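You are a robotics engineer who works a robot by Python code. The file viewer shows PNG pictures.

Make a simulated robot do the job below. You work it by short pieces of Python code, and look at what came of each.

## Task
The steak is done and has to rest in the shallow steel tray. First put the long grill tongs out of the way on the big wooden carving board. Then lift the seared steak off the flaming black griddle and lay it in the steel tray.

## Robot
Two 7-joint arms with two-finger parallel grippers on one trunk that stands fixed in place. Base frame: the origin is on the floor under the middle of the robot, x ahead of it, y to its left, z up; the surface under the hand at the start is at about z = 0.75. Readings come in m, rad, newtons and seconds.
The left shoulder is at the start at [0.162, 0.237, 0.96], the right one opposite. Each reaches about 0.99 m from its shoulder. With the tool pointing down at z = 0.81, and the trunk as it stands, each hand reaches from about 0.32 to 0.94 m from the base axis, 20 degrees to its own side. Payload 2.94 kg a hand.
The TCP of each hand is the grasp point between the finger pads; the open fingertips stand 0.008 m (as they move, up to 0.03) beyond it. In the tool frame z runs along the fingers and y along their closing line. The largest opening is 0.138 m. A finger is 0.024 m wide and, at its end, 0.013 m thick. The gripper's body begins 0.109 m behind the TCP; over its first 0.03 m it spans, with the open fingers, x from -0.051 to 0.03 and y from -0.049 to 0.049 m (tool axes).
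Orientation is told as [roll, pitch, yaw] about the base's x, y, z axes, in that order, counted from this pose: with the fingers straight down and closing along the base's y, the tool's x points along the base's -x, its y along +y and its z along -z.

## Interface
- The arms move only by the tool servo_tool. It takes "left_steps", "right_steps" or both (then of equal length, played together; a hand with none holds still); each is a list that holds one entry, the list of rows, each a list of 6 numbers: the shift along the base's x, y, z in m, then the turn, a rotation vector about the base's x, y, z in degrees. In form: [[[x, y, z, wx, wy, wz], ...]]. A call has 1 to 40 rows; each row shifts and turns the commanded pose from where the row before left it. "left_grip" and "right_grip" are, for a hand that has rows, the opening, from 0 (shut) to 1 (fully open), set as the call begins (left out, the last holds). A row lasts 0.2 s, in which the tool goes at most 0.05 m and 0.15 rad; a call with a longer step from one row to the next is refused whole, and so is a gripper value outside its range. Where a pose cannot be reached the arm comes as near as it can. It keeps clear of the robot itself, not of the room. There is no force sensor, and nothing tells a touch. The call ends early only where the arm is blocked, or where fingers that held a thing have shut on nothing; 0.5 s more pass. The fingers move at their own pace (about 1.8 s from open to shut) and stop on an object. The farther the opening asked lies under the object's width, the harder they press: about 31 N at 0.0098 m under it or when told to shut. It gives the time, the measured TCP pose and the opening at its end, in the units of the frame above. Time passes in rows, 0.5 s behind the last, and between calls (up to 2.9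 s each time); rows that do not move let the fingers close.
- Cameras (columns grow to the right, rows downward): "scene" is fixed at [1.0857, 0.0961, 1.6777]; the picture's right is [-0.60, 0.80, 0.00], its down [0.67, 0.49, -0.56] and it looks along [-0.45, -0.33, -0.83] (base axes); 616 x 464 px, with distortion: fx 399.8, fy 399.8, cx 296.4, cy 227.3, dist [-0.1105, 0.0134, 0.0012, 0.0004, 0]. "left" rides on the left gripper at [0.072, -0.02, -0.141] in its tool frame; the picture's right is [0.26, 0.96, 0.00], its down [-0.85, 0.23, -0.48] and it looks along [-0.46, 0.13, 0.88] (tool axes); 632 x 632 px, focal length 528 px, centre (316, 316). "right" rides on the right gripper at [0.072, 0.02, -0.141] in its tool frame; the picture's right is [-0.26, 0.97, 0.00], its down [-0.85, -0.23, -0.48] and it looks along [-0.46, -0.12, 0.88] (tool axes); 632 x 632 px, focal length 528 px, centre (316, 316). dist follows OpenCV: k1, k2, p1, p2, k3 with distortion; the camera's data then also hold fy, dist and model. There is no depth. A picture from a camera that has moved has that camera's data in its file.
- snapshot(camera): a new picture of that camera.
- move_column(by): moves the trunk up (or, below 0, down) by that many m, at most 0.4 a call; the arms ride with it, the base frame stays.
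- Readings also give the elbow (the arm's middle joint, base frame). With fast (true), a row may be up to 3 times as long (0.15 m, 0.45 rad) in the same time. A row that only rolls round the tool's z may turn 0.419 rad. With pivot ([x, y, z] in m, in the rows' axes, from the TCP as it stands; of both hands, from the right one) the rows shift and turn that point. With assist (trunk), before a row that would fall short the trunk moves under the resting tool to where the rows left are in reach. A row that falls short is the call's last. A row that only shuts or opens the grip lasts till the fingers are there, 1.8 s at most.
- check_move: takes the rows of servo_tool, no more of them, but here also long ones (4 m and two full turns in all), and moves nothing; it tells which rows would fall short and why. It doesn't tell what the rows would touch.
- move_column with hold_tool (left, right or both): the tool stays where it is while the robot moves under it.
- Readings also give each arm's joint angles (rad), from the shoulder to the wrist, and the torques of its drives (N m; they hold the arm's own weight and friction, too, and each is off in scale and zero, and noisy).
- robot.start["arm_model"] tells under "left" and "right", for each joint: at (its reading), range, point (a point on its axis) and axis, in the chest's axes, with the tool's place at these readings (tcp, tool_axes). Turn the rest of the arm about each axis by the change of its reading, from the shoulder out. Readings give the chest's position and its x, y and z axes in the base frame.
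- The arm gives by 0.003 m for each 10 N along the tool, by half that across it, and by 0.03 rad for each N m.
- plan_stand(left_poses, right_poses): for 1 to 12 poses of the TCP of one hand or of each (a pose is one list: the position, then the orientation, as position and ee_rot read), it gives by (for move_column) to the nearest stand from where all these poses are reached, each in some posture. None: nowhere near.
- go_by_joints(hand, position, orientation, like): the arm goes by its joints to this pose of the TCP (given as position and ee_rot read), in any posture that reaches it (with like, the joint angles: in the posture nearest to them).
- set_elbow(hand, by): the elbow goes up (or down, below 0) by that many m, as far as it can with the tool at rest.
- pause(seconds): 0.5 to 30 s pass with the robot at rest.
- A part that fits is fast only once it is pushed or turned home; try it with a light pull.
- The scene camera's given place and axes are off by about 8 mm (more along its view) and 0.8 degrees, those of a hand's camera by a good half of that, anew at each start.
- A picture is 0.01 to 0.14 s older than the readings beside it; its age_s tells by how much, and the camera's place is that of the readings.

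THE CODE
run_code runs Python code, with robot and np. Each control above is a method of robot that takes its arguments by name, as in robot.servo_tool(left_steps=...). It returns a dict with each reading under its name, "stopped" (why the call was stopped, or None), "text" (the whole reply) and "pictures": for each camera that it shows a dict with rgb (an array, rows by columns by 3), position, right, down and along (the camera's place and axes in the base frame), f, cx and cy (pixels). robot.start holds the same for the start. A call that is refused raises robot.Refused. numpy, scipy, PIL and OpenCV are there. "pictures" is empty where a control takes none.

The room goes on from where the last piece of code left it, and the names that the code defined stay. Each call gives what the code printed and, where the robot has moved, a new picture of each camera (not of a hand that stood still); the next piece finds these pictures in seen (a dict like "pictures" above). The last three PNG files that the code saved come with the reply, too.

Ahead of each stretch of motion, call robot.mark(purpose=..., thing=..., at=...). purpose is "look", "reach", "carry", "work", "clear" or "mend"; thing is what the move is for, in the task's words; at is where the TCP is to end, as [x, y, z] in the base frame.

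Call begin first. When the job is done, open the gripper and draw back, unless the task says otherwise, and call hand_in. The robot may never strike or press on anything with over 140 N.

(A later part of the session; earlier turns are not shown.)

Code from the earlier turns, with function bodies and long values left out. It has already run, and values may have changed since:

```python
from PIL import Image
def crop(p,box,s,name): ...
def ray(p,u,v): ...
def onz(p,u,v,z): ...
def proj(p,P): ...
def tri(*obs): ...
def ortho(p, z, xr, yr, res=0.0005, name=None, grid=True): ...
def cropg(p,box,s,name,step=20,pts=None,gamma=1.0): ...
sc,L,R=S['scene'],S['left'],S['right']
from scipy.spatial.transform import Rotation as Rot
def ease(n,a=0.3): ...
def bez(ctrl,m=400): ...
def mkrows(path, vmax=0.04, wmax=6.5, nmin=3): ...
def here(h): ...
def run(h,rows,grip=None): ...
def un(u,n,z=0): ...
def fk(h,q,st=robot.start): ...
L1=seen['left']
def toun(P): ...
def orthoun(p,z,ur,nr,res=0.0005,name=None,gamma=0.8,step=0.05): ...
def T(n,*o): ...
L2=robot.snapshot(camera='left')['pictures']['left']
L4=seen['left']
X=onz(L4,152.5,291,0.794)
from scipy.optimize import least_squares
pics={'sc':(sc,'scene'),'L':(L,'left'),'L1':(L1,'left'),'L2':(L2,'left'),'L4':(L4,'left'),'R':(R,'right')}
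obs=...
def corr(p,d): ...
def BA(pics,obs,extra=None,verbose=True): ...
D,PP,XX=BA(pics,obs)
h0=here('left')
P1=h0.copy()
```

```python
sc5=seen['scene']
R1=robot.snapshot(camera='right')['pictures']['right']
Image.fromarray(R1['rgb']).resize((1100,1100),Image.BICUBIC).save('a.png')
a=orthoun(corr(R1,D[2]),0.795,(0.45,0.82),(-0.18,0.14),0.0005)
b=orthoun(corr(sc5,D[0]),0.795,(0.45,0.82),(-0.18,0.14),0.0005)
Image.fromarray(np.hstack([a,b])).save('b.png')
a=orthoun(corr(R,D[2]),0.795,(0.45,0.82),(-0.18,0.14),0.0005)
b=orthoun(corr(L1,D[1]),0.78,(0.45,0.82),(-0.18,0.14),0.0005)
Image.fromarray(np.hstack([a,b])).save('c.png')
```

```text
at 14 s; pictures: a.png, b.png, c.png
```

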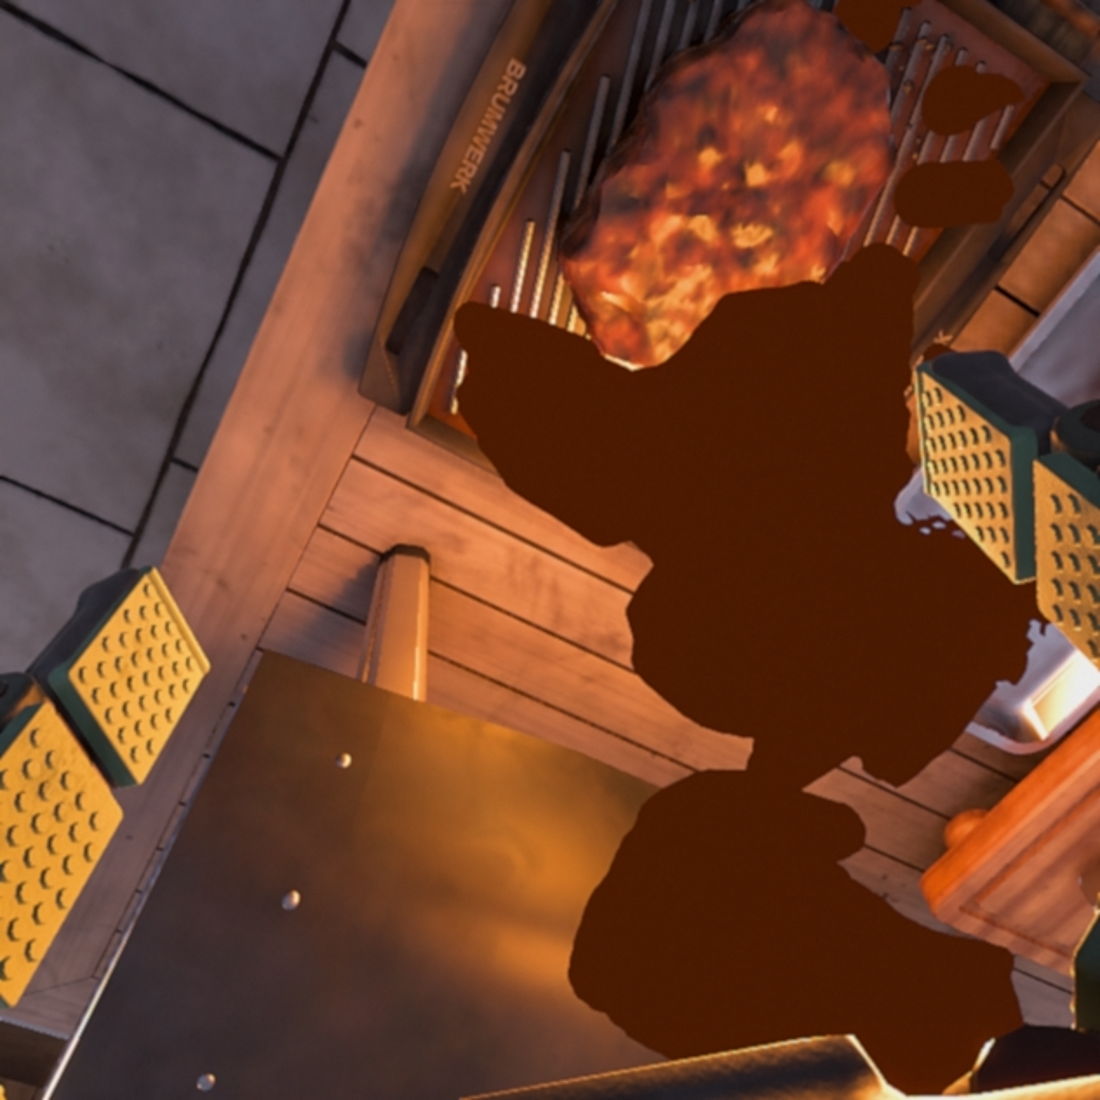

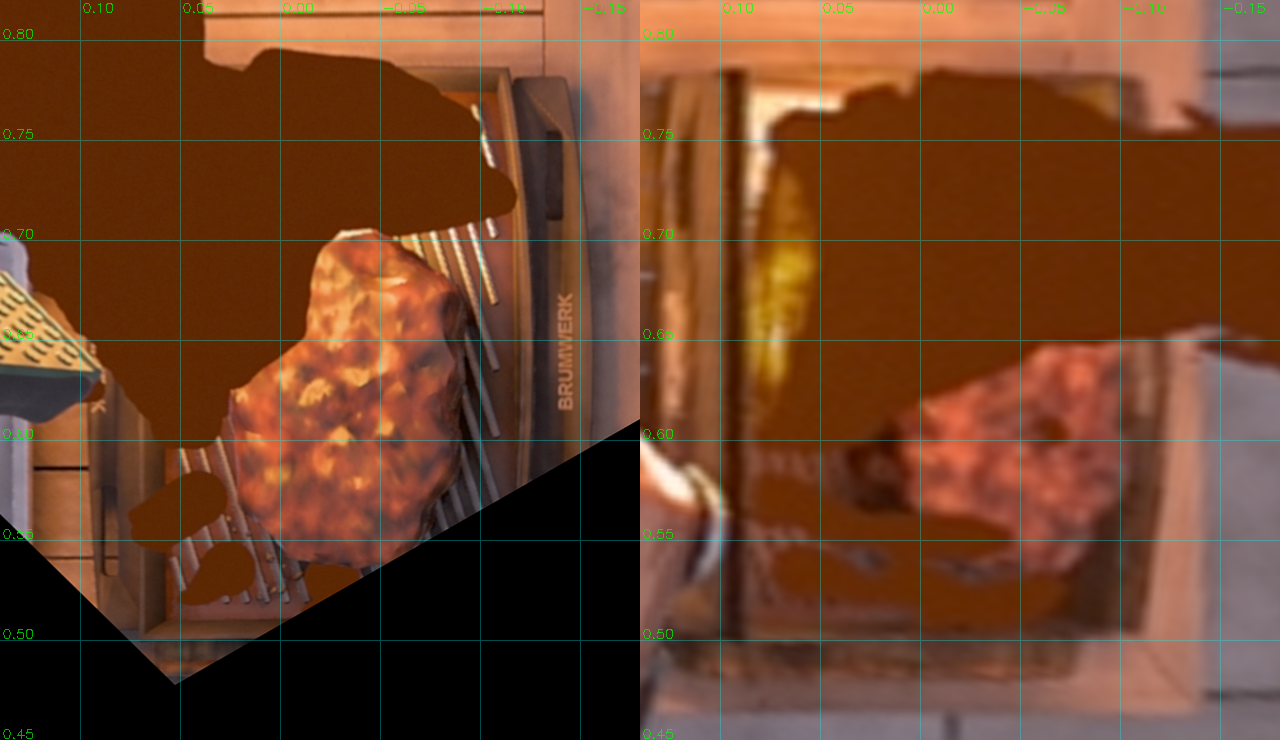

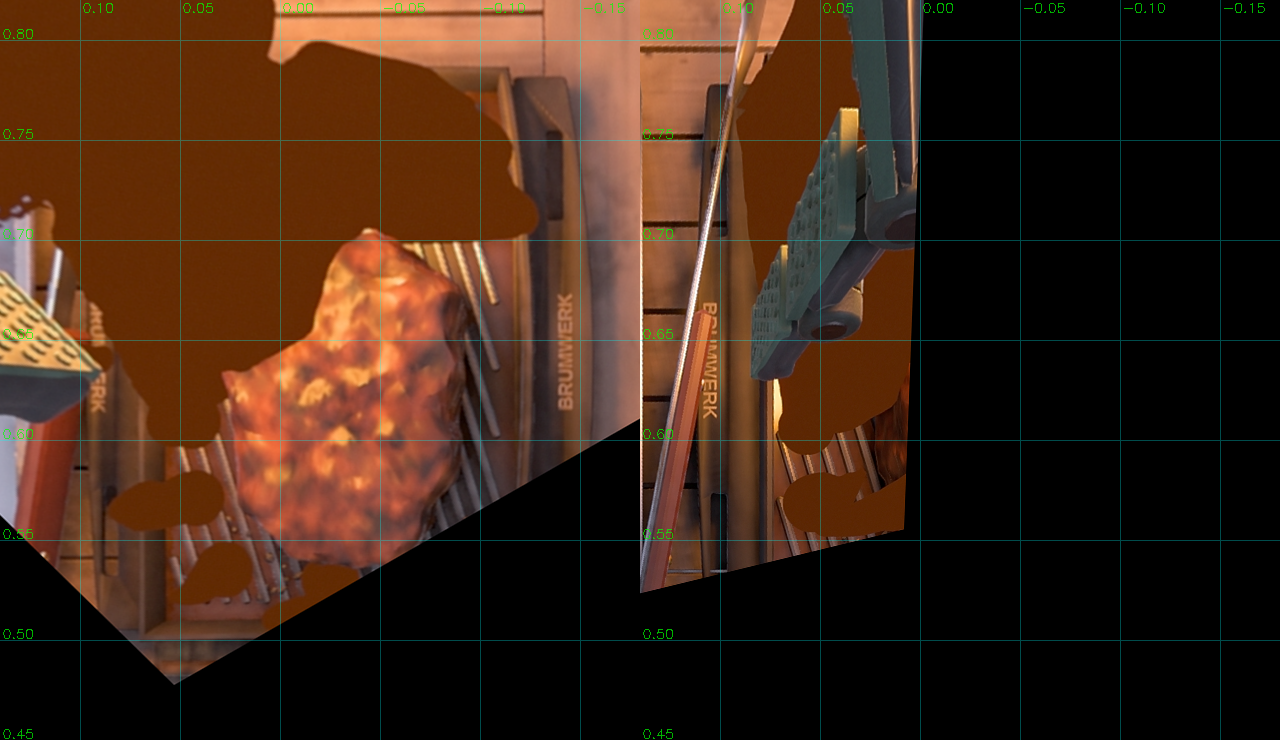

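```python
h0=here('left'); Pl=np.array([0.64,0.07,0.99,-30])
rl=mkrows(bez([h0,h0+[0,0,0.09,0],h0+[-0.02,0.01,0.14,0],Pl]),vmax=0.04)
Pr=np.r_[un(0.620,-0.034,0.885),-45]
h1=here('right')
rr=mkrows(bez([h1,np.r_[un(0.62,-0.04,1.02),-30],Pr]),vmax=0.036)
c1=robot.check_move(left_steps=[rl])['text'];c2=robot.check_move(right_steps=[rr+[[0,0,-0.1,0,0,0]]])['text'];print(c1,c2)
if 'every row' in c1 and 'every row' in c2:
    robot.mark(purpose='clear',thing='long grill tongs',at=Pl[:3].tolist())
    r=run('left',rl)
    robot.mark(purpose='reach',thing='seared steak',at=un(0.622,-0.034,0.797).round(3).tolist())
    r=run('right',rr,grip=1.0)
```

```text
every row is in reach every row is in reach
stopped None t 17.0 cmd [  0.64   0.07   0.99 -30.  ]
  position [0.6412, 0.0716, 0.9884]
  ee_rot [0.001, 0.001, -0.52]
  finger_gap 0.108
  joint angles [2.344, 0.956, -1.281, 1.644, 2.117, -1.808, 0.773]
  joint torques [32.71, 6.08, 11.05, -2.6, -1.35, -0.05, 0.03]
  elbow [0.4587, 0.3658, 1.1497]
stopped None t 19.5 cmd [  0.4144  -0.4624   0.885  -45.    ]
  position [0.4121, -0.4595, 0.8857]
  ee_rot [-0.002, 0.003, -0.784]
  finger_gap 0.1379
  joint angles [1.318, 2.395, -0.674, 2.342, 2.29, -1.511, 1.272]
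  joint torques [4.27, 8.96, 8.14, -6.05, -0.98, 0.02, -0.14]
  elbow [0.0658, -0.5457, 1.1436]
at 20 s; pictures: scene, right, left
```

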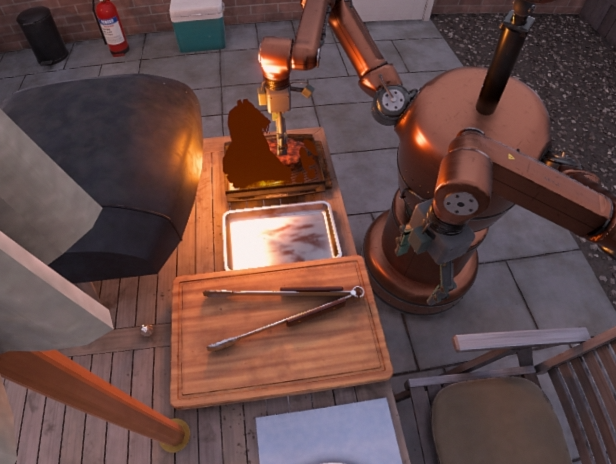

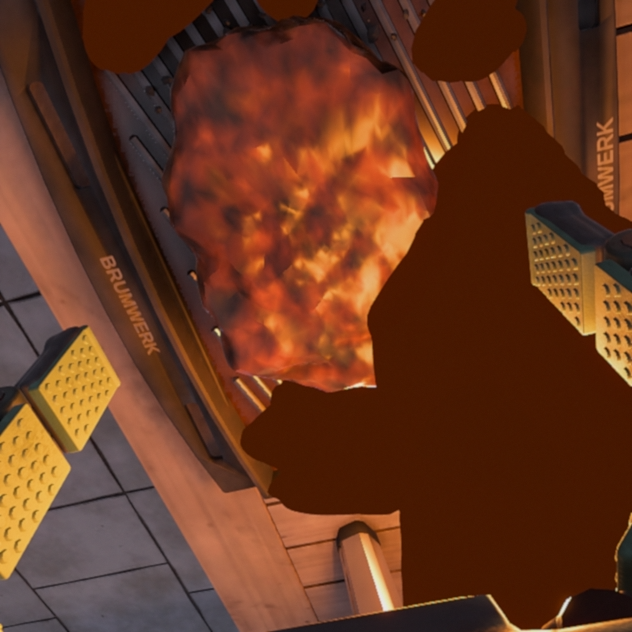

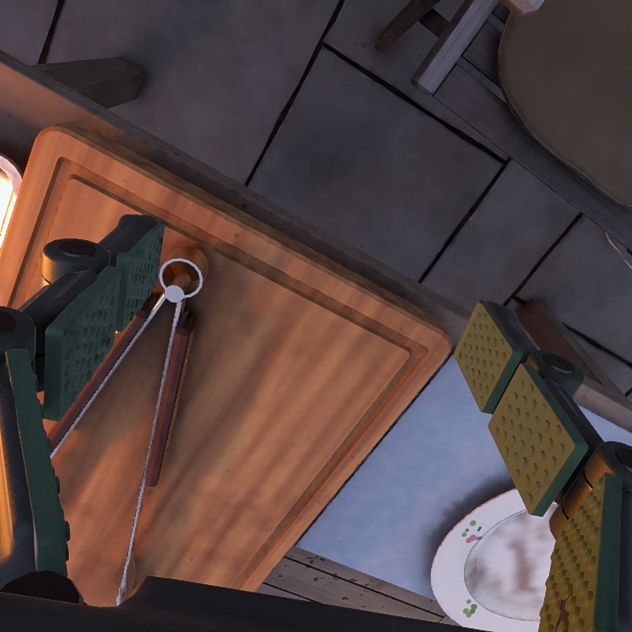

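```python
R2=seen['right']; sc6=seen['scene']; L6=seen['left']
print(R2['position'],toun(R2['position']))
a=orthoun(corr(R1,D[2]),0.77,(0.47,0.80),(-0.18,0.14),0.0005,gamma=0.65)
b=orthoun(corr(R2,D[2]),0.77,(0.47,0.80),(-0.18,0.14),0.0005,gamma=0.65)
Image.fromarray(np.hstack([a,b])).save('a.png')
a=orthoun(corr(R1,D[2]),0.805,(0.47,0.80),(-0.18,0.14),0.0005,gamma=0.65)
b=orthoun(corr(R2,D[2]),0.805,(0.47,0.80),(-0.18,0.14),0.0005,gamma=0.65)
Image.fromarray(np.hstack([a,b])).save('b.png')
cropg(R2,(0,0,632,520),2,'c.png',gamma=0.65)
```

```text
[ 0.3756 -0.3957  1.0277] [ 0.5454 -0.0142  1.0277]
at 20 s; pictures: a.png, b.png, c.png
```

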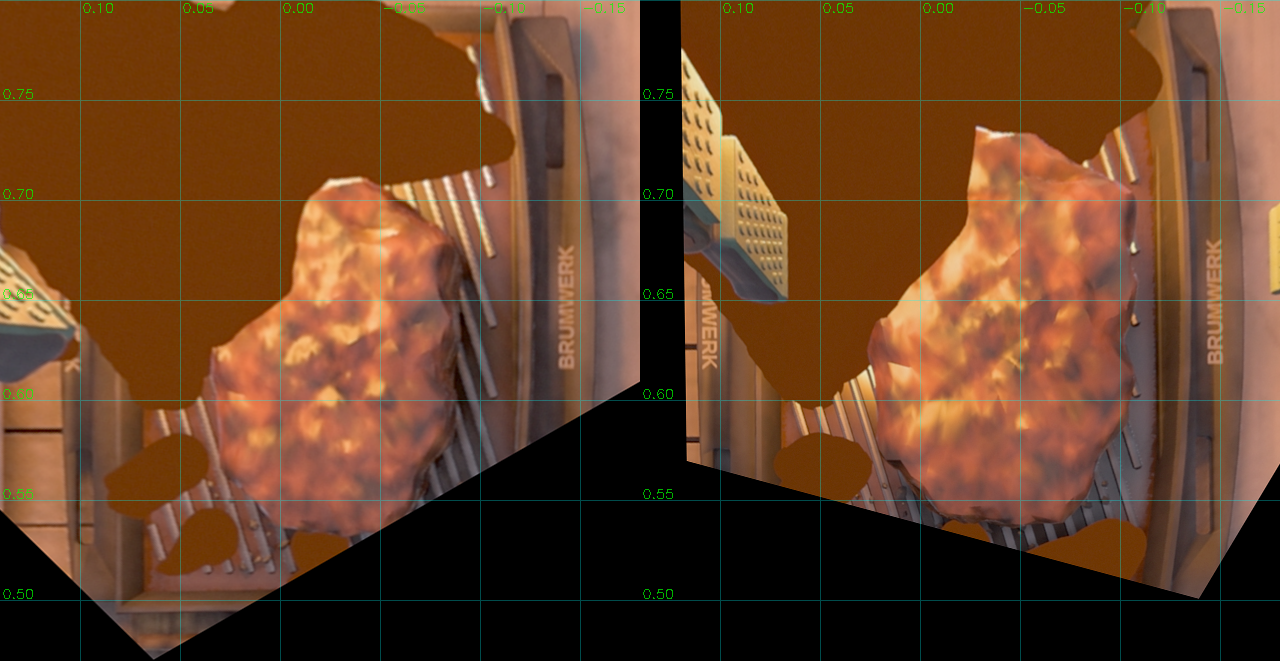

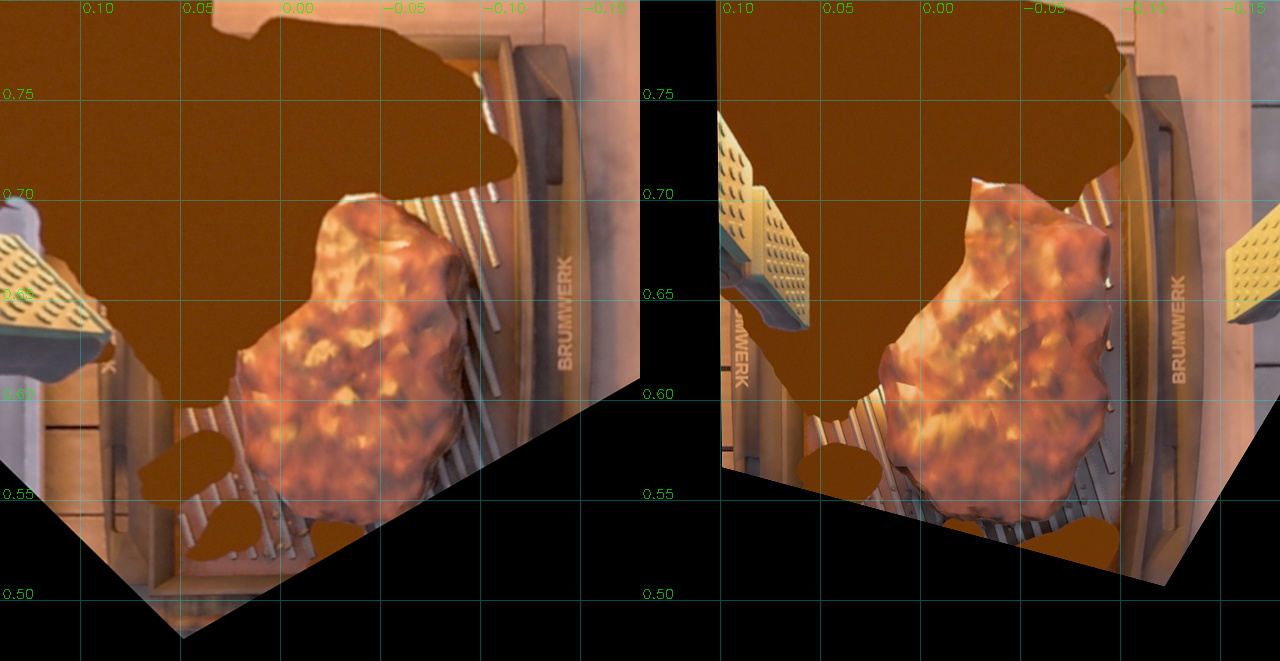

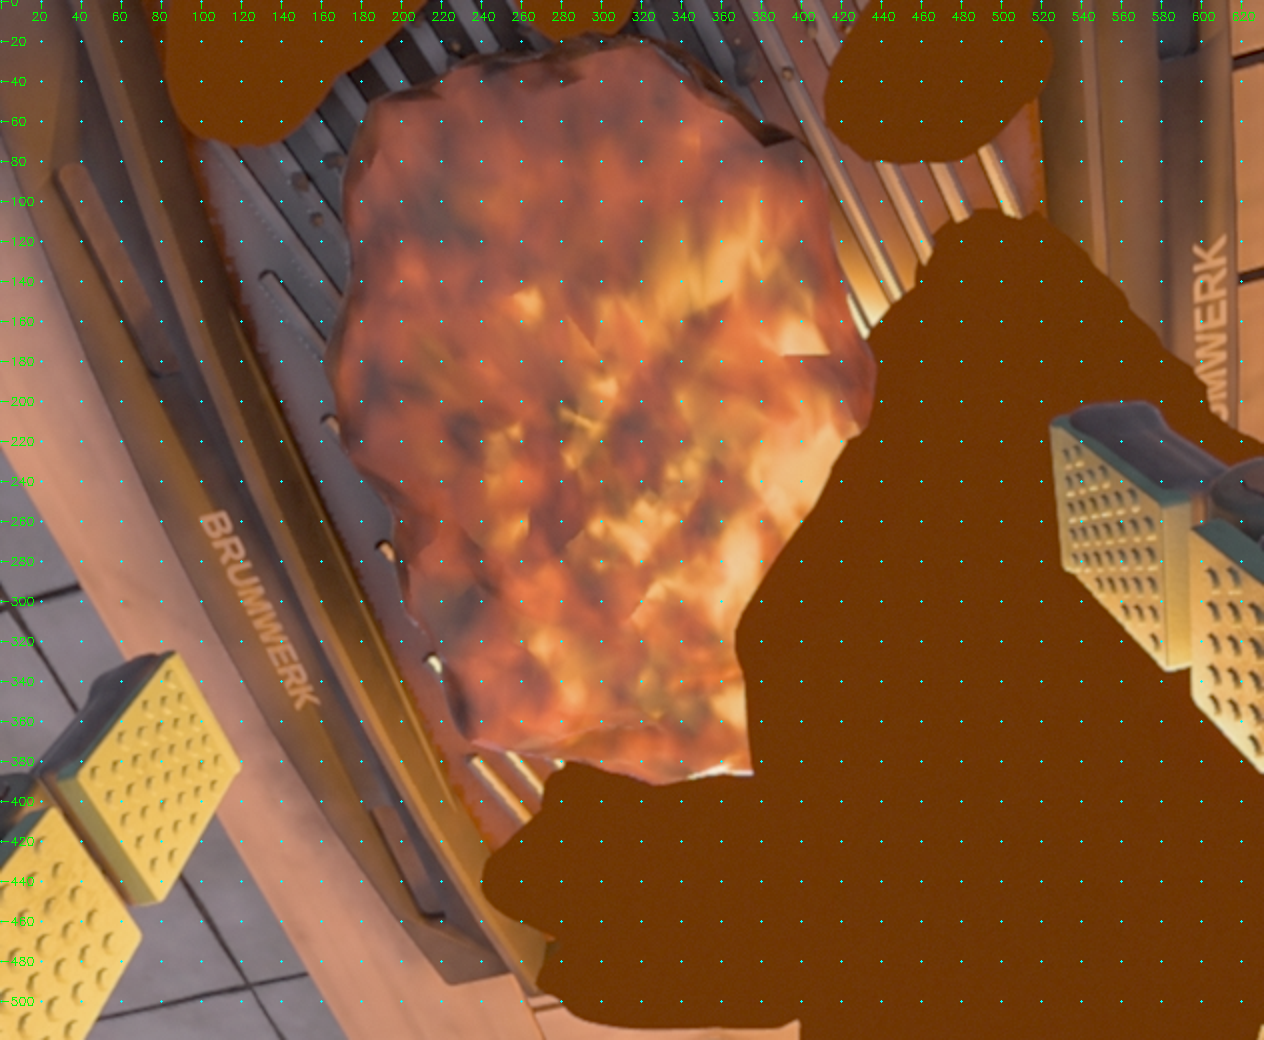

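```python
pics.update({'R1':(R1,'right'),'R2':(R2,'right')})
obs.update({
'r1':[('R2',162,208),('R1',347.6,43.5)],'r2':[('R2',189,271),('R1',325,86.5)],'r3':[('R2',214,327),('R1',304.5,126.5)],'r4':[('R2',235,378),('R1',285,164)],
'Bs':[('R2',106,256),('R1',297,35)],'Ke':[('R2',153,353),('R1',263.7,109)],
'K2':[('R2',604,118),('R',543,191),('L1',222,192),('L2',191,259)],
'crumb':[('R2',393,36),('R',521,49)],
'gc':[('R2',224,491),('R1',206,224.6)],
'gc2':[('R2',266,497),('R1',233,244)],
})
D,PP,XX=BA(pics,obs)
q=PP['R2']
for nm,(u,v),z in [('wall foot',(141,200),0.767),('wall top in',(117,200),0.78),('wall top out',(106,200),0.78),('steak R',(164,182),0.80),('steak R',(175,228),0.80),('steak R',(196,262),0.80),('steak R',(203,302),0.80),('steak R',(234,368),0.80),('steak L',(437,185),0.80),('steak L',(432,212),0.80),('steak L',(422,150),0.80),('steak L',(405,75),0.80),('near',(300,18),0.8),('far',(340,392),0.8)]:
    print(nm,toun(onz(q,u,v,z)))
p0=np.array(r['right_position']); yaw=r['right_ee_rot'][2]; ax=np.array([np.cos(yaw),np.sin(yaw),0]); ay=np.array([-np.sin(yaw),np.cos(yaw),0]); print(toun(p0))
for (u,v,s) in [(525,213,1),(530,282,1),(88,326,-1),(120,383,-1)]:
    o,d=ray(q,u,v); t=(s*0.069-(o-p0)@ay)/(d@ay); X=o+t*d-p0; print(round(X@ax,4),round(X[2],4))
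for (u,v) in [(470,173),(481,148),(498,118),(513,92),(510,45)]: print('R left edge',toun(onz(PP['R'],u,v,0.805)))
```

```text
[[ 0.0024 -0.0037  0.0097  0.0054  0.0041 -0.0057]
 [-0.0001 -0.0022 -0.0003  0.0023 -0.001   0.004 ]
 [-0.0009  0.0025  0.0005 -0.0004  0.0035  0.0014]] 35.932179244752945
rivetB [0.5398 0.1764 0.7834] [[-0.1, -0.1], [0.1, 0.0]]
b_c1 [0.4684 0.3624 0.8011] [[-0.1, -0.1], [0.2, 0.1]]
b_c2 [0.4692 0.6374 0.8009] [[0.3, -0.2], [-0.4, 0.6]]
b_c2i [0.4779 0.6284 0.801 ] [[-0.1, -0.1], [0.4, 0.3]]
b_c3 [0.9131 0.6363 0.8012] [[-0.1, -0.0], [0.3, -0.1]]
b_c4 [0.9125 0.3607 0.801 ] [[-0.1, -0.1], [0.3, -0.1]]
b_k1 [0.8135 0.4459 0.8013] [[-0.0, 0.2], [-0.1, -0.4]]
b_k2 [0.7046 0.514  0.8013] [[0.1, 0.3], [-0.4, -0.5]]
b_k3 [0.6585 0.4045 0.8012] [[0.2, -0.3], [-0.6, -0.9], [0.5, 0.2]]
woodB [0.6523 0.1911 0.8006] [[0.4, 0.8], [0.4, -0.0], [-0.3, -0.4]]
woodA [0.6518 0.1109 0.8048] [[-0.5, -0.3], [0.2, 0.4], [0.1, 0.3]]
K [0.6166 0.1077 0.7689] [[0.1, 1.6], [0.4, -1.3], [-0.1, -0.6]]
rivetA [0.5417 0.1257 0.7817] [[0.4, -1.0], [0.0, -0.2], [-0.3, 0.7]]
stain [0.6204 0.2469 0.7473] [[0.6, -0.6], [-0.3, -0.4], [-1.0, -0.0]]
stain2 [0.5538 0.2049 0.7476] [[-0.2, -0.4], [-0.2, 0.7]]
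tipB [0.831  0.2189 0.8018] [[0.1, 0.4], [-0.4, -0.4], [0.2, 0.1]]
grid_c [0.4986 0.0772 0.7789] [[0.2, -0.0], [-0.1, 0.1]]
r1 [ 0.6015 -0.1082  0.7753] [[0.4, 0.4], [0.0, -0.8]]
r2 [ 0.6365 -0.108   0.7747] [[0.4, 0.3], [-0.1, -0.8]]
r3 [ 0.6714 -0.1072  0.7745] [[0.2, 0.1], [-0.1, -0.3]]
r4 [ 0.706  -0.1068  0.7757] [[0.1, 0.1], [-0.1, -0.2]]
Bs [ 0.6163 -0.1444  0.7783] [[-0.1, -0.1], [-0.0, 0.2]]
Ke [ 0.6748 -0.1426  0.7819] [[0.4, 0.3], [-0.1, -0.7]]
K2 [0.6165 0.1049 0.7685] [[0.6, 0.5], [-0.2, -0.1], [-0.5, 0.8], [0.2, -1.2]]
crumb [0.5556 0.011  0.808 ] [[-1.4, -1.0], [0.4, 21.5]]
gc [ 0.7879 -0.1428  0.7776] [[-0.1, -0.1], [0.1, 0.2]]
gc2 [ 0.7888 -0.1137  0.7886] [[-0.8, -0.4], [0.5, 1.2]]
wall foot [ 0.5965 -0.1199  0.767 ]
wall top in [ 0.5911 -0.1258  0.78  ]
wall top out [ 0.5897 -0.1309  0.78  ]
steak R [ 0.5855 -0.0939  0.8   ]
steak R [ 0.6061 -0.0972  0.8   ]
steak R [ 0.624  -0.0941  0.8   ]
steak R [ 0.6444 -0.0984  0.8   ]
steak R [ 0.6846 -0.0965  0.8   ]
steak L [0.6174 0.0198 0.8   ]
steak L [0.6288 0.0158 0.8   ]
steak L [0.6012 0.016  0.8   ]
steak L [0.571  0.0144 0.8   ]
near [ 0.5414 -0.0203  0.8   ]
far [ 0.7138 -0.0471  0.8   ]
[ 0.6163 -0.0335  0.8857]
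-0.0024 -0.0211
0.023 -0.022
-0.0113 0.0036
0.0108 0.0031
R left edge [0.6339 0.0252 0.805 ]
R left edge [0.614  0.0207 0.805 ]
R left edge [0.5898 0.0181 0.805 ]
R left edge [0.5697 0.0161 0.805 ]
R left edge [ 0.5463 -0.0062  0.805 ]
at 20 s; pictures: none, as the robot has not moved
```

```python
obs.pop('crumb')
def toolR(e): return Rot.from_euler('xyz',e).as_matrix()
fR=[(525,213,-1,1),(530,282,1,1),(88,326,-1,-1),(120,383,1,-1)]
fL=[(473,299,-1,1),(448,350,1,1),(171,222,-1,-1),(165,278,1,-1)]
pR,eR=np.array(r['right_position']),r['right_ee_rot']
def extra(D,P,X):
    out=[]
    for u,v,a,s in fR: out+=list((proj(P['R2'],pR+toolR(eR)@[a*0.0115,s*0.069,-0.008])[0]-[u,v])/2.5)
    for u,v,a,s in fL: out+=list((proj(P['L1'],np.array([0.5415,-0.3262,0.8862])+toolR([0.002,0.002,-0.809])@[a*0.0115,s*0.052,-0.021])[0]-[u,v])/3.5)
    return np.array(out)
D,PP,XX=BA(pics,obs,extra); print(extra(D,PP,XX).round(1))
q=PP['R2']
for nm,(u,v),z in [('wall foot',(141,200),0.768),('wall top in',(117,200),0.782),('wall top out',(106,200),0.782),('steak R',(164,182),0.80),('steak R',(175,228),0.80),('steak R',(196,262),0.80),('steak R',(203,302),0.80),('steak R',(234,368),0.80),('steak L',(437,185),0.80),('steak L',(432,212),0.80),('steak L',(422,150),0.80),('steak L',(405,75),0.80),('near',(300,18),0.8),('far',(340,392),0.8)]:
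    print(nm,toun(onz(q,u,v,z)))
for (u,v) in [(470,173),(481,148),(498,118),(513,92),(510,45)]: print('R left edge',toun(onz(PP['R'],u,v,0.805)))
a=orthoun(corr(R,D[2]),0.79,(0.5,0.75),(-0.16,0.08),0.0004,gamma=0.55)
b=orthoun(PP['R2'],0.80,(0.5,0.75),(-0.16,0.08),0.0004,gamma=0.55)
Image.fromarray(np.hstack([a,b])).save('b.png')
```

```text
[[ 0.0028 -0.0043  0.009   0.0079  0.005  -0.0061]
 [-0.0004 -0.0008 -0.0043  0.0042  0.      0.0037]
 [ 0.0031 -0.0036  0.0011 -0.0089  0.0037  0.0124]] 15.9722002700342
rivetB [0.5387 0.1757 0.7884] [[-0.1, -0.1], [0.2, 0.0]]
b_c1 [0.4675 0.3614 0.8053] [[-0.2, -0.1], [0.3, 0.0]]
b_c2 [0.4682 0.6359 0.8051] [[0.3, -0.2], [-0.6, 0.7]]
b_c2i [0.4769 0.627  0.8052] [[-0.1, -0.1], [0.3, 0.3]]
b_c3 [0.9107 0.6349 0.8053] [[-0.1, -0.0], [0.2, -0.1]]
b_c4 [0.9104 0.3597 0.8052] [[-0.2, -0.1], [0.4, -0.1]]
b_k1 [0.8116 0.4449 0.8055] [[-0.0, 0.2], [-0.1, -0.5]]
b_k2 [0.703  0.5128 0.8055] [[0.1, 0.3], [-0.4, -0.5]]
b_k3 [0.6574 0.4039 0.8054] [[0.0, -0.1], [-0.5, -0.5], [0.3, 0.0]]
woodB [0.6509 0.1905 0.8052] [[0.2, 0.8], [0.4, -0.0], [-0.2, -0.4]]
woodA [0.6503 0.1106 0.8096] [[-0.5, -0.4], [0.2, 0.4], [0.1, 0.4]]
K [0.6142 0.1077 0.7766] [[0.3, 1.1], [0.2, -0.8], [-0.2, -0.4]]
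rivetA [0.5407 0.1253 0.7897] [[0.3, -0.8], [-0.0, 0.0], [-0.2, 0.5]]
stain [0.6189 0.2462 0.7522] [[0.6, -0.5], [-0.2, -0.4], [-1.0, -0.1]]
stain2 [0.5525 0.2042 0.753 ] [[-0.2, -0.4], [-0.2, 0.7]]
tipB [0.8283 0.2183 0.8063] [[0.2, 0.0], [-0.8, 0.5], [0.4, 0.0]]
grid_c [0.4978 0.0784 0.7859] [[0.2, -0.0], [-0.1, 0.1]]
r1 [ 0.5987 -0.1024  0.7728] [[0.2, 0.2], [0.0, -0.4]]
r2 [ 0.6336 -0.1026  0.7726] [[0.2, 0.2], [-0.0, -0.4]]
r3 [ 0.6684 -0.1021  0.7728] [[0.0, 0.0], [-0.0, -0.1]]
r4 [ 0.7029 -0.1021  0.7743] [[0.0, 0.0], [-0.0, -0.0]]
Bs [ 0.6131 -0.1388  0.7756] [[-0.3, -0.3], [-0.0, 0.6]]
Ke [ 0.6713 -0.1376  0.7799] [[0.2, 0.2], [-0.0, -0.4]]
K2 [0.6136 0.1051 0.7769] [[0.5, 1.6], [0.4, 0.3], [-0.2, -0.1], [0.1, -1.2]]
gc [ 0.7839 -0.1388  0.7769] [[-0.3, -0.1], [0.1, 0.4]]
gc2 [ 0.7852 -0.1099  0.7878] [[-0.9, -0.5], [0.5, 1.4]]
[-0.3 -0.7  0.3 -0.4 -0.1 -0.1 -0.1 -0.4  0.  -0.4  0.   0.7  0.3  0.2
 -0.6  2.1]
wall foot [ 0.5931 -0.1126  0.768 ]
wall top in [ 0.5873 -0.1178  0.782 ]
wall top out [ 0.5859 -0.1227  0.782 ]
steak R [ 0.5823 -0.0871  0.8   ]
steak R [ 0.6026 -0.0907  0.8   ]
steak R [ 0.6204 -0.0878  0.8   ]
steak R [ 0.6405 -0.0923  0.8   ]
steak R [ 0.6804 -0.0911  0.8   ]
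steak L [0.6151 0.0246 0.8   ]
steak L [0.6263 0.0206 0.8   ]
steak L [0.5989 0.021  0.8   ]
steak L [0.5691 0.0196 0.8   ]
near [ 0.5396 -0.0142  0.8   ]
far [ 0.7101 -0.0425  0.8   ]
R left edge [0.6302 0.0286 0.805 ]
R left edge [0.6104 0.0242 0.805 ]
R left edge [0.5863 0.0218 0.805 ]
R left edge [0.5662 0.02   0.805 ]
R left edge [ 0.5428 -0.0021  0.805 ]
at 20 s; pictures: b.png
```

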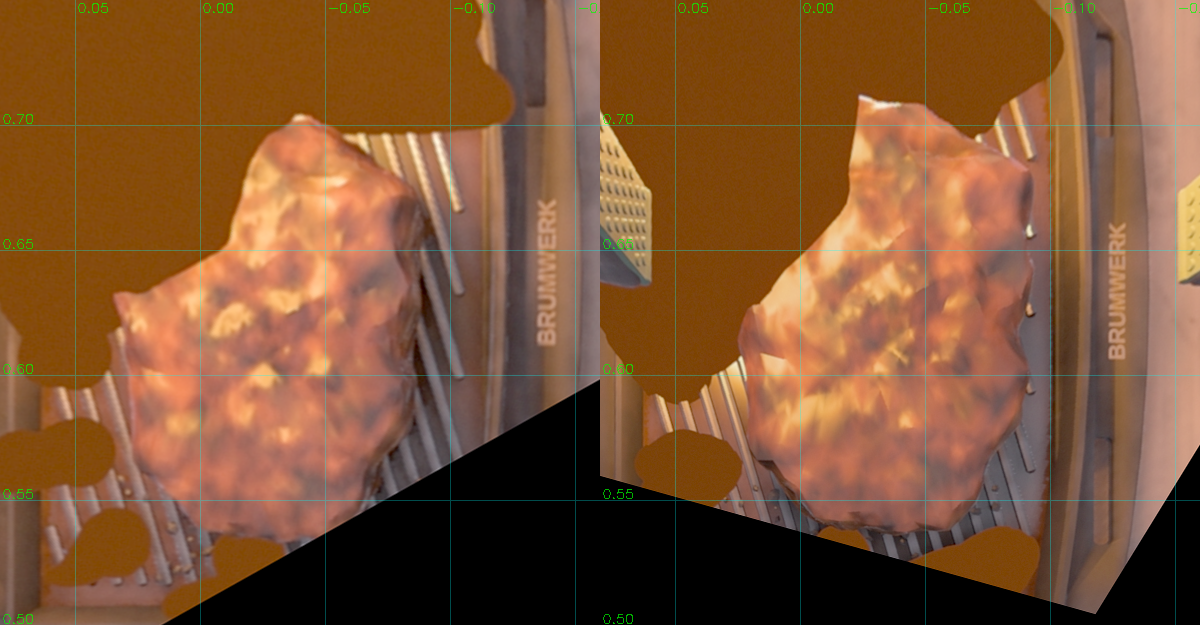

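```python
G=np.r_[un(0.624,-0.0312,0.795),-45]
robot.mark(purpose='reach',thing='seared steak',at=G[:3].round(4).tolist())
h1=here('right')
r=run('right',mkrows(bez([h1,G+[0,0,0.05,0],G]),vmax=0.02))
print(toun(r['right_position']))
```

```text
stopped None t 21.2 cmd [  0.4192  -0.4633   0.795  -45.    ]
  position [0.4169, -0.4623, 0.7977]
  ee_rot [-0.003, 0.002, -0.782]
  finger_gap 0.1379
  joint angles [1.223, 2.374, -0.848, 2.464, 2.105, -1.264, 1.3]
  joint torques [3.88, 9.52, 8.2, -5.39, -0.99, -0.05, -0.08]
  elbow [0.0839, -0.5455, 1.1439]
[ 0.6217 -0.0321  0.7977]
at 21 s; pictures: scene, right
```

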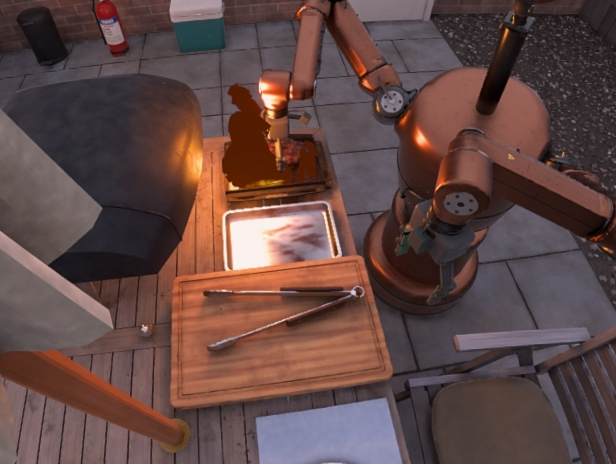

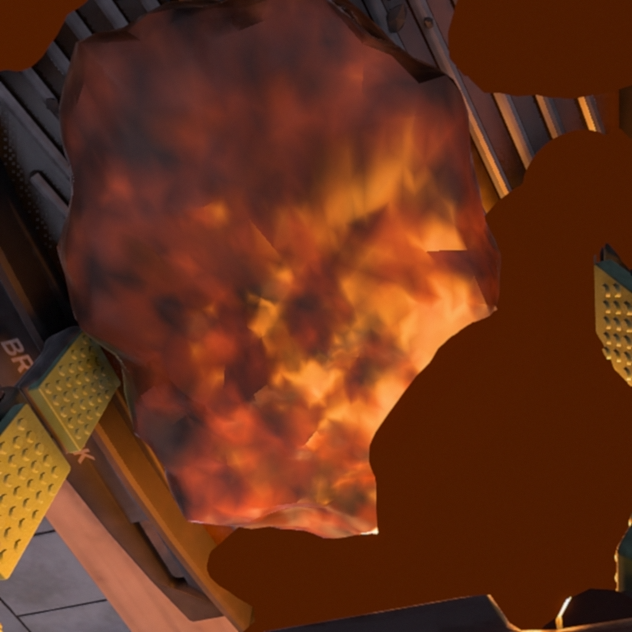

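```python
R3=seen['right']
q3=corr(R3,D[2]);q2=corr(R2,D[2])
T('top',(q3,427,251),(q2,389,177)); T('top2',(q3,420,83),(q2,382,73)); T('corner',(q3,188,521),(q2,234,368));T('ridge',(q3,33,172),(q2,132,136))
r=run('right',[[0]*6],grip=0.65)
print(toun(r['right_position']))
```

```text
top xyz [ 0.4263 -0.4204  0.8273] un [0.5987 0.0042 0.8273] [0.0006, 0.0006]
top2 xyz [ 0.4027 -0.3924  0.8399] un [0.5622 0.0073 0.8399] [0.0, 0.0]
corner xyz [ 0.413  -0.5266  0.8278] un [ 0.6644 -0.0803  0.8278] [0.0009, 0.0009]
ridge xyz [ 0.3264 -0.4713  0.7719] un [ 0.5641 -0.1025  0.7719] [0.0001, 0.0001]
stopped None t 22.5 cmd [  0.4192  -0.4633   0.795  -45.    ]
  position [0.4174, -0.4621, 0.8]
  ee_rot [-0.001, -0.003, -0.784]
  finger_gap 0.0943
  joint angles [1.225, 2.375, -0.845, 2.463, 2.107, -1.265, 1.3]
  joint torques [3.03, 8.78, 6.74, -4.05, -0.58, 0.0, -0.05]
  elbow [0.0797, -0.5476, 1.1453]
[ 0.6219 -0.0316  0.8   ]
at 22 s; pictures: scene, right
```

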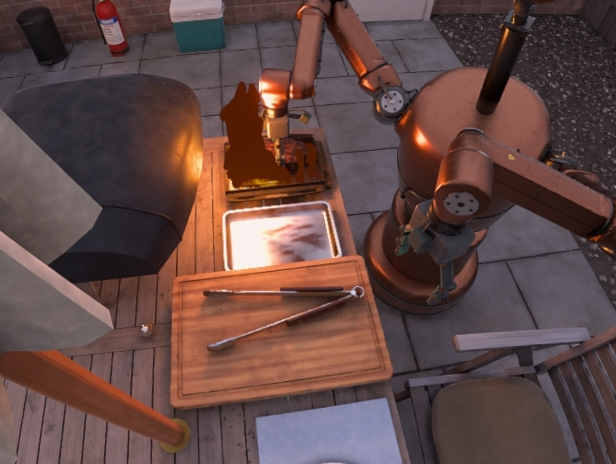

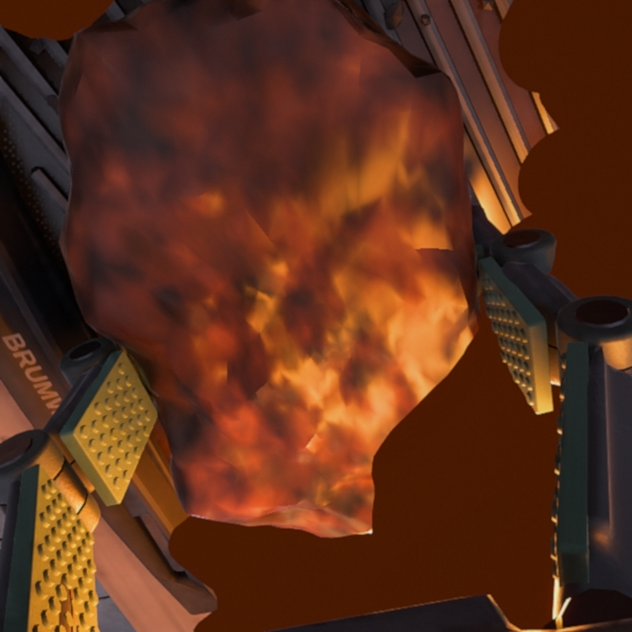

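```python
R4=seen['right']
for nm,(u,v) in dict(a=(222,210),b=(328,200),c=(341,256),d=(225,270)).items(): print(nm,toun(onz(PP['sc'],u,v,0.777)))
robot.mark(purpose='carry',thing='seared steak',at=un(0.648,0.238,0.782).round(3).tolist())
rows=[[0,0,z,0,0,0] for z in (0.001,0.002,0.003,0.006,0.011,0.014,0.013,0.008,0.002)]
r=run('right',rows,grip=0.57)
```

```text
a [0.7989 0.1366 0.777 ]
b [0.4981 0.143  0.777 ]
c [0.4994 0.3289 0.777 ]
d [0.7991 0.3282 0.777 ]
stopped None t 24.7 cmd [  0.4192  -0.4633   0.855  -45.    ]
  position [0.4175, -0.4624, 0.8563]
  ee_rot [0.002, 0.001, -0.784]
  finger_gap 0.0834
  joint angles [1.288, 2.388, -0.733, 2.377, 2.232, -1.428, 1.272]
  joint torques [5.98, 9.65, 10.43, -7.48, -1.28, -0.13, -0.12]
  elbow [0.0698, -0.5428, 1.1433]
at 25 s; pictures: scene, right
```

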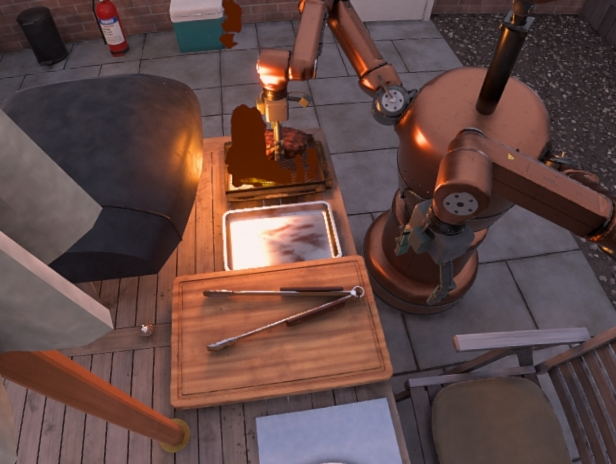

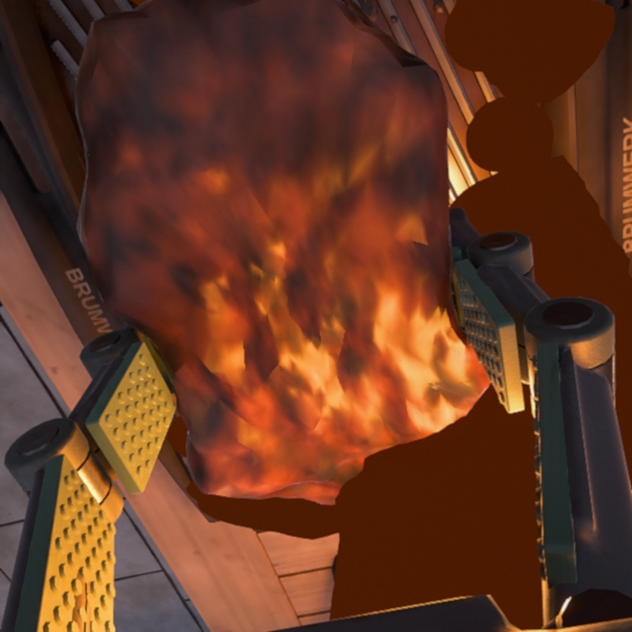

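```python
R5=seen['right']; sc7=seen['scene']
s7=corr(sc7,D[0])
pts=np.vstack([proj(s7,un(0.58,0.015,z)) for z in (0.78,0.80,0.82,0.84,0.86)])
cropg(sc7,(230,100,340,200),10,'a.png',step=10,pts=pts,gamma=0.65)
h1=here('right'); Pt=np.r_[un(0.645,0.236,0.815),-45]
path=bez([h1,h1+[0.02,0.02,0.012,0],np.r_[un(0.643,0.22,0.875),-45],Pt+[0,0,0.045,0],Pt])
rows=mkrows(path,vmax=0.028)
print(len(rows),robot.check_move(right_steps=[rows+[[0,0,-0.04,0,0,0],[0,0,0.12,0,0,0]]])['text'])
print(np.array([toun(p[:3]) for p in path[::40]]))
Image.fromarray(robot.snapshot(camera='right')['pictures']['right']['rgb']).save('b.png')
```

```text
14 every row is in reach
[[ 0.624  -0.0312  0.855 ]
 [ 0.625  -0.0097  0.8595]
 [ 0.6275  0.0264  0.8631]
 [ 0.6308  0.0696  0.8653]
 [ 0.6344  0.1137  0.8658]
 [ 0.6377  0.154   0.8642]
 [ 0.6406  0.1874  0.8602]
 [ 0.6427  0.2119  0.8535]
 [ 0.6441  0.2272  0.8438]
 [ 0.6448  0.2344  0.8309]]
at 25 s; pictures: scene, a.png, b.png
```

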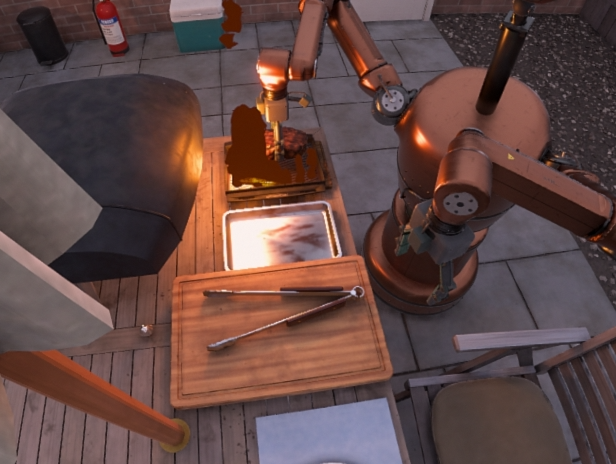

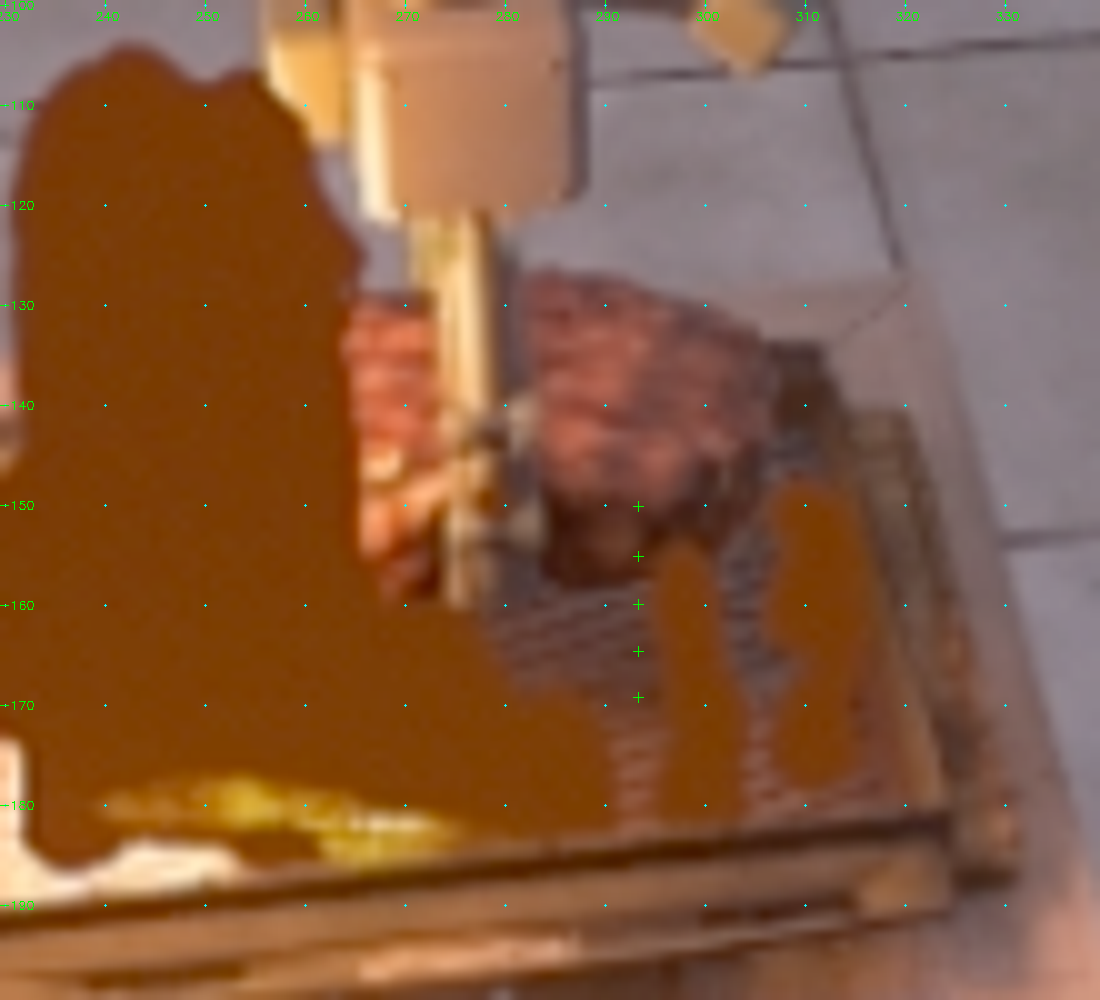

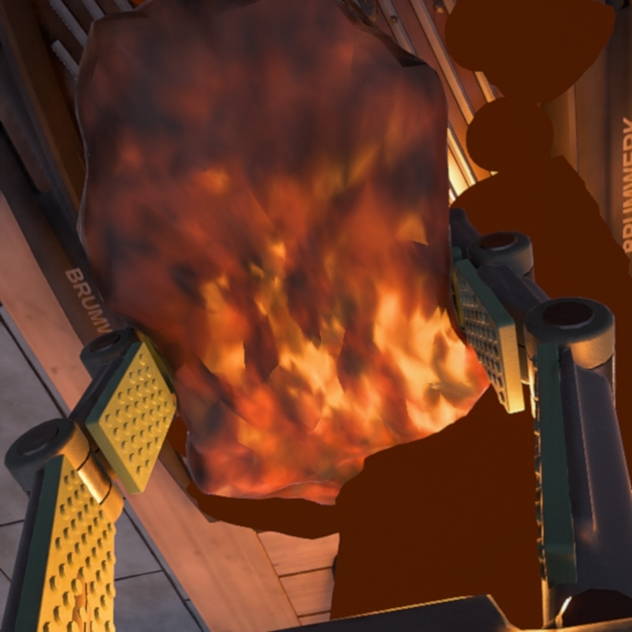

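```python
h1=here('right'); Pt=np.r_[un(0.642,0.236,0.828),-45]
path=bez([h1,h1+[0.015,0.015,0.022,0],np.r_[un(0.640,0.21,0.882),-45],Pt+[0,0,0.04,0],Pt])
rows=mkrows(path,vmax=0.028)
r=run('right',rows); print(toun(r['right_position']))
```

```text
stopped None t 28.5 cmd [  0.6208  -0.2871   0.828  -45.    ]
  position [0.6195, -0.286, 0.8278]
  ee_rot [0.002, 0.001, -0.784]
  finger_gap 0.0834
  joint angles [1.611, 1.401, -0.834, 2.077, 1.843, -1.801, 1.892]
  joint torques [22.73, 9.49, 14.32, -2.27, -1.21, -0.04, -0.05]
  elbow [0.3845, -0.5417, 1.0001]
[0.6403 0.2358 0.8278]
at 29 s; pictures: scene, right
```

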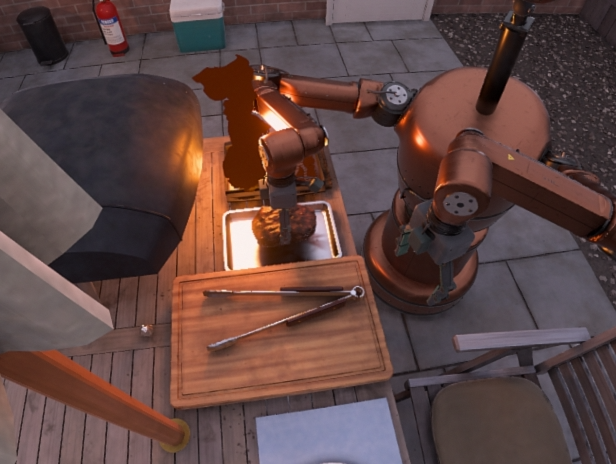

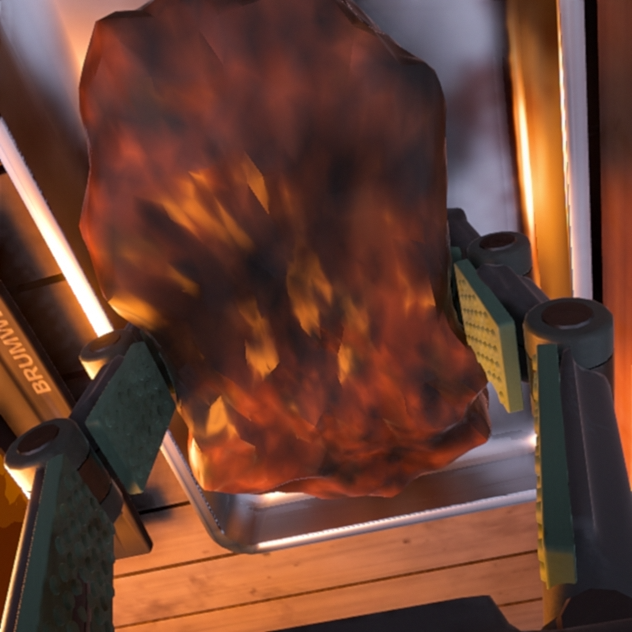

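```python
R6=seen['right']; sc8=seen['scene']; q6=corr(R6,D[2])
for nm,(u,v),z in [('rim R in',(60,230),0.777),('rim R out',(46,230),0.777),('rim L in',(568,200),0.777),('rim L out',(589,200),0.777),('floor L',(520,200),0.752),('far rim',(400,520),0.777),('board',(602,200),0.8)]:
    print(nm,toun(onz(q6,u,v,z)))
a=orthoun(q6,0.835,(0.48,0.82),(0.1,0.38),0.0005,gamma=0.6)
b=orthoun(PP['L1'],0.752,(0.48,0.82),(0.1,0.38),0.0005,gamma=0.8)
Image.fromarray(np.hstack([a,b])).save('b.png')
cropg(sc8,(210,170,350,280),8,'a.png',step=10,gamma=0.65)
```

```text
rim R in [0.6066 0.1484 0.777 ]
rim R out [0.6052 0.1433 0.777 ]
rim L in [0.6471 0.3335 0.777 ]
rim L out [0.6492 0.341  0.777 ]
floor L [0.6521 0.3241 0.752 ]
far rim [0.7984 0.2403 0.777 ]
board [0.6404 0.335  0.8   ]
at 29 s; pictures: b.png, a.png
```

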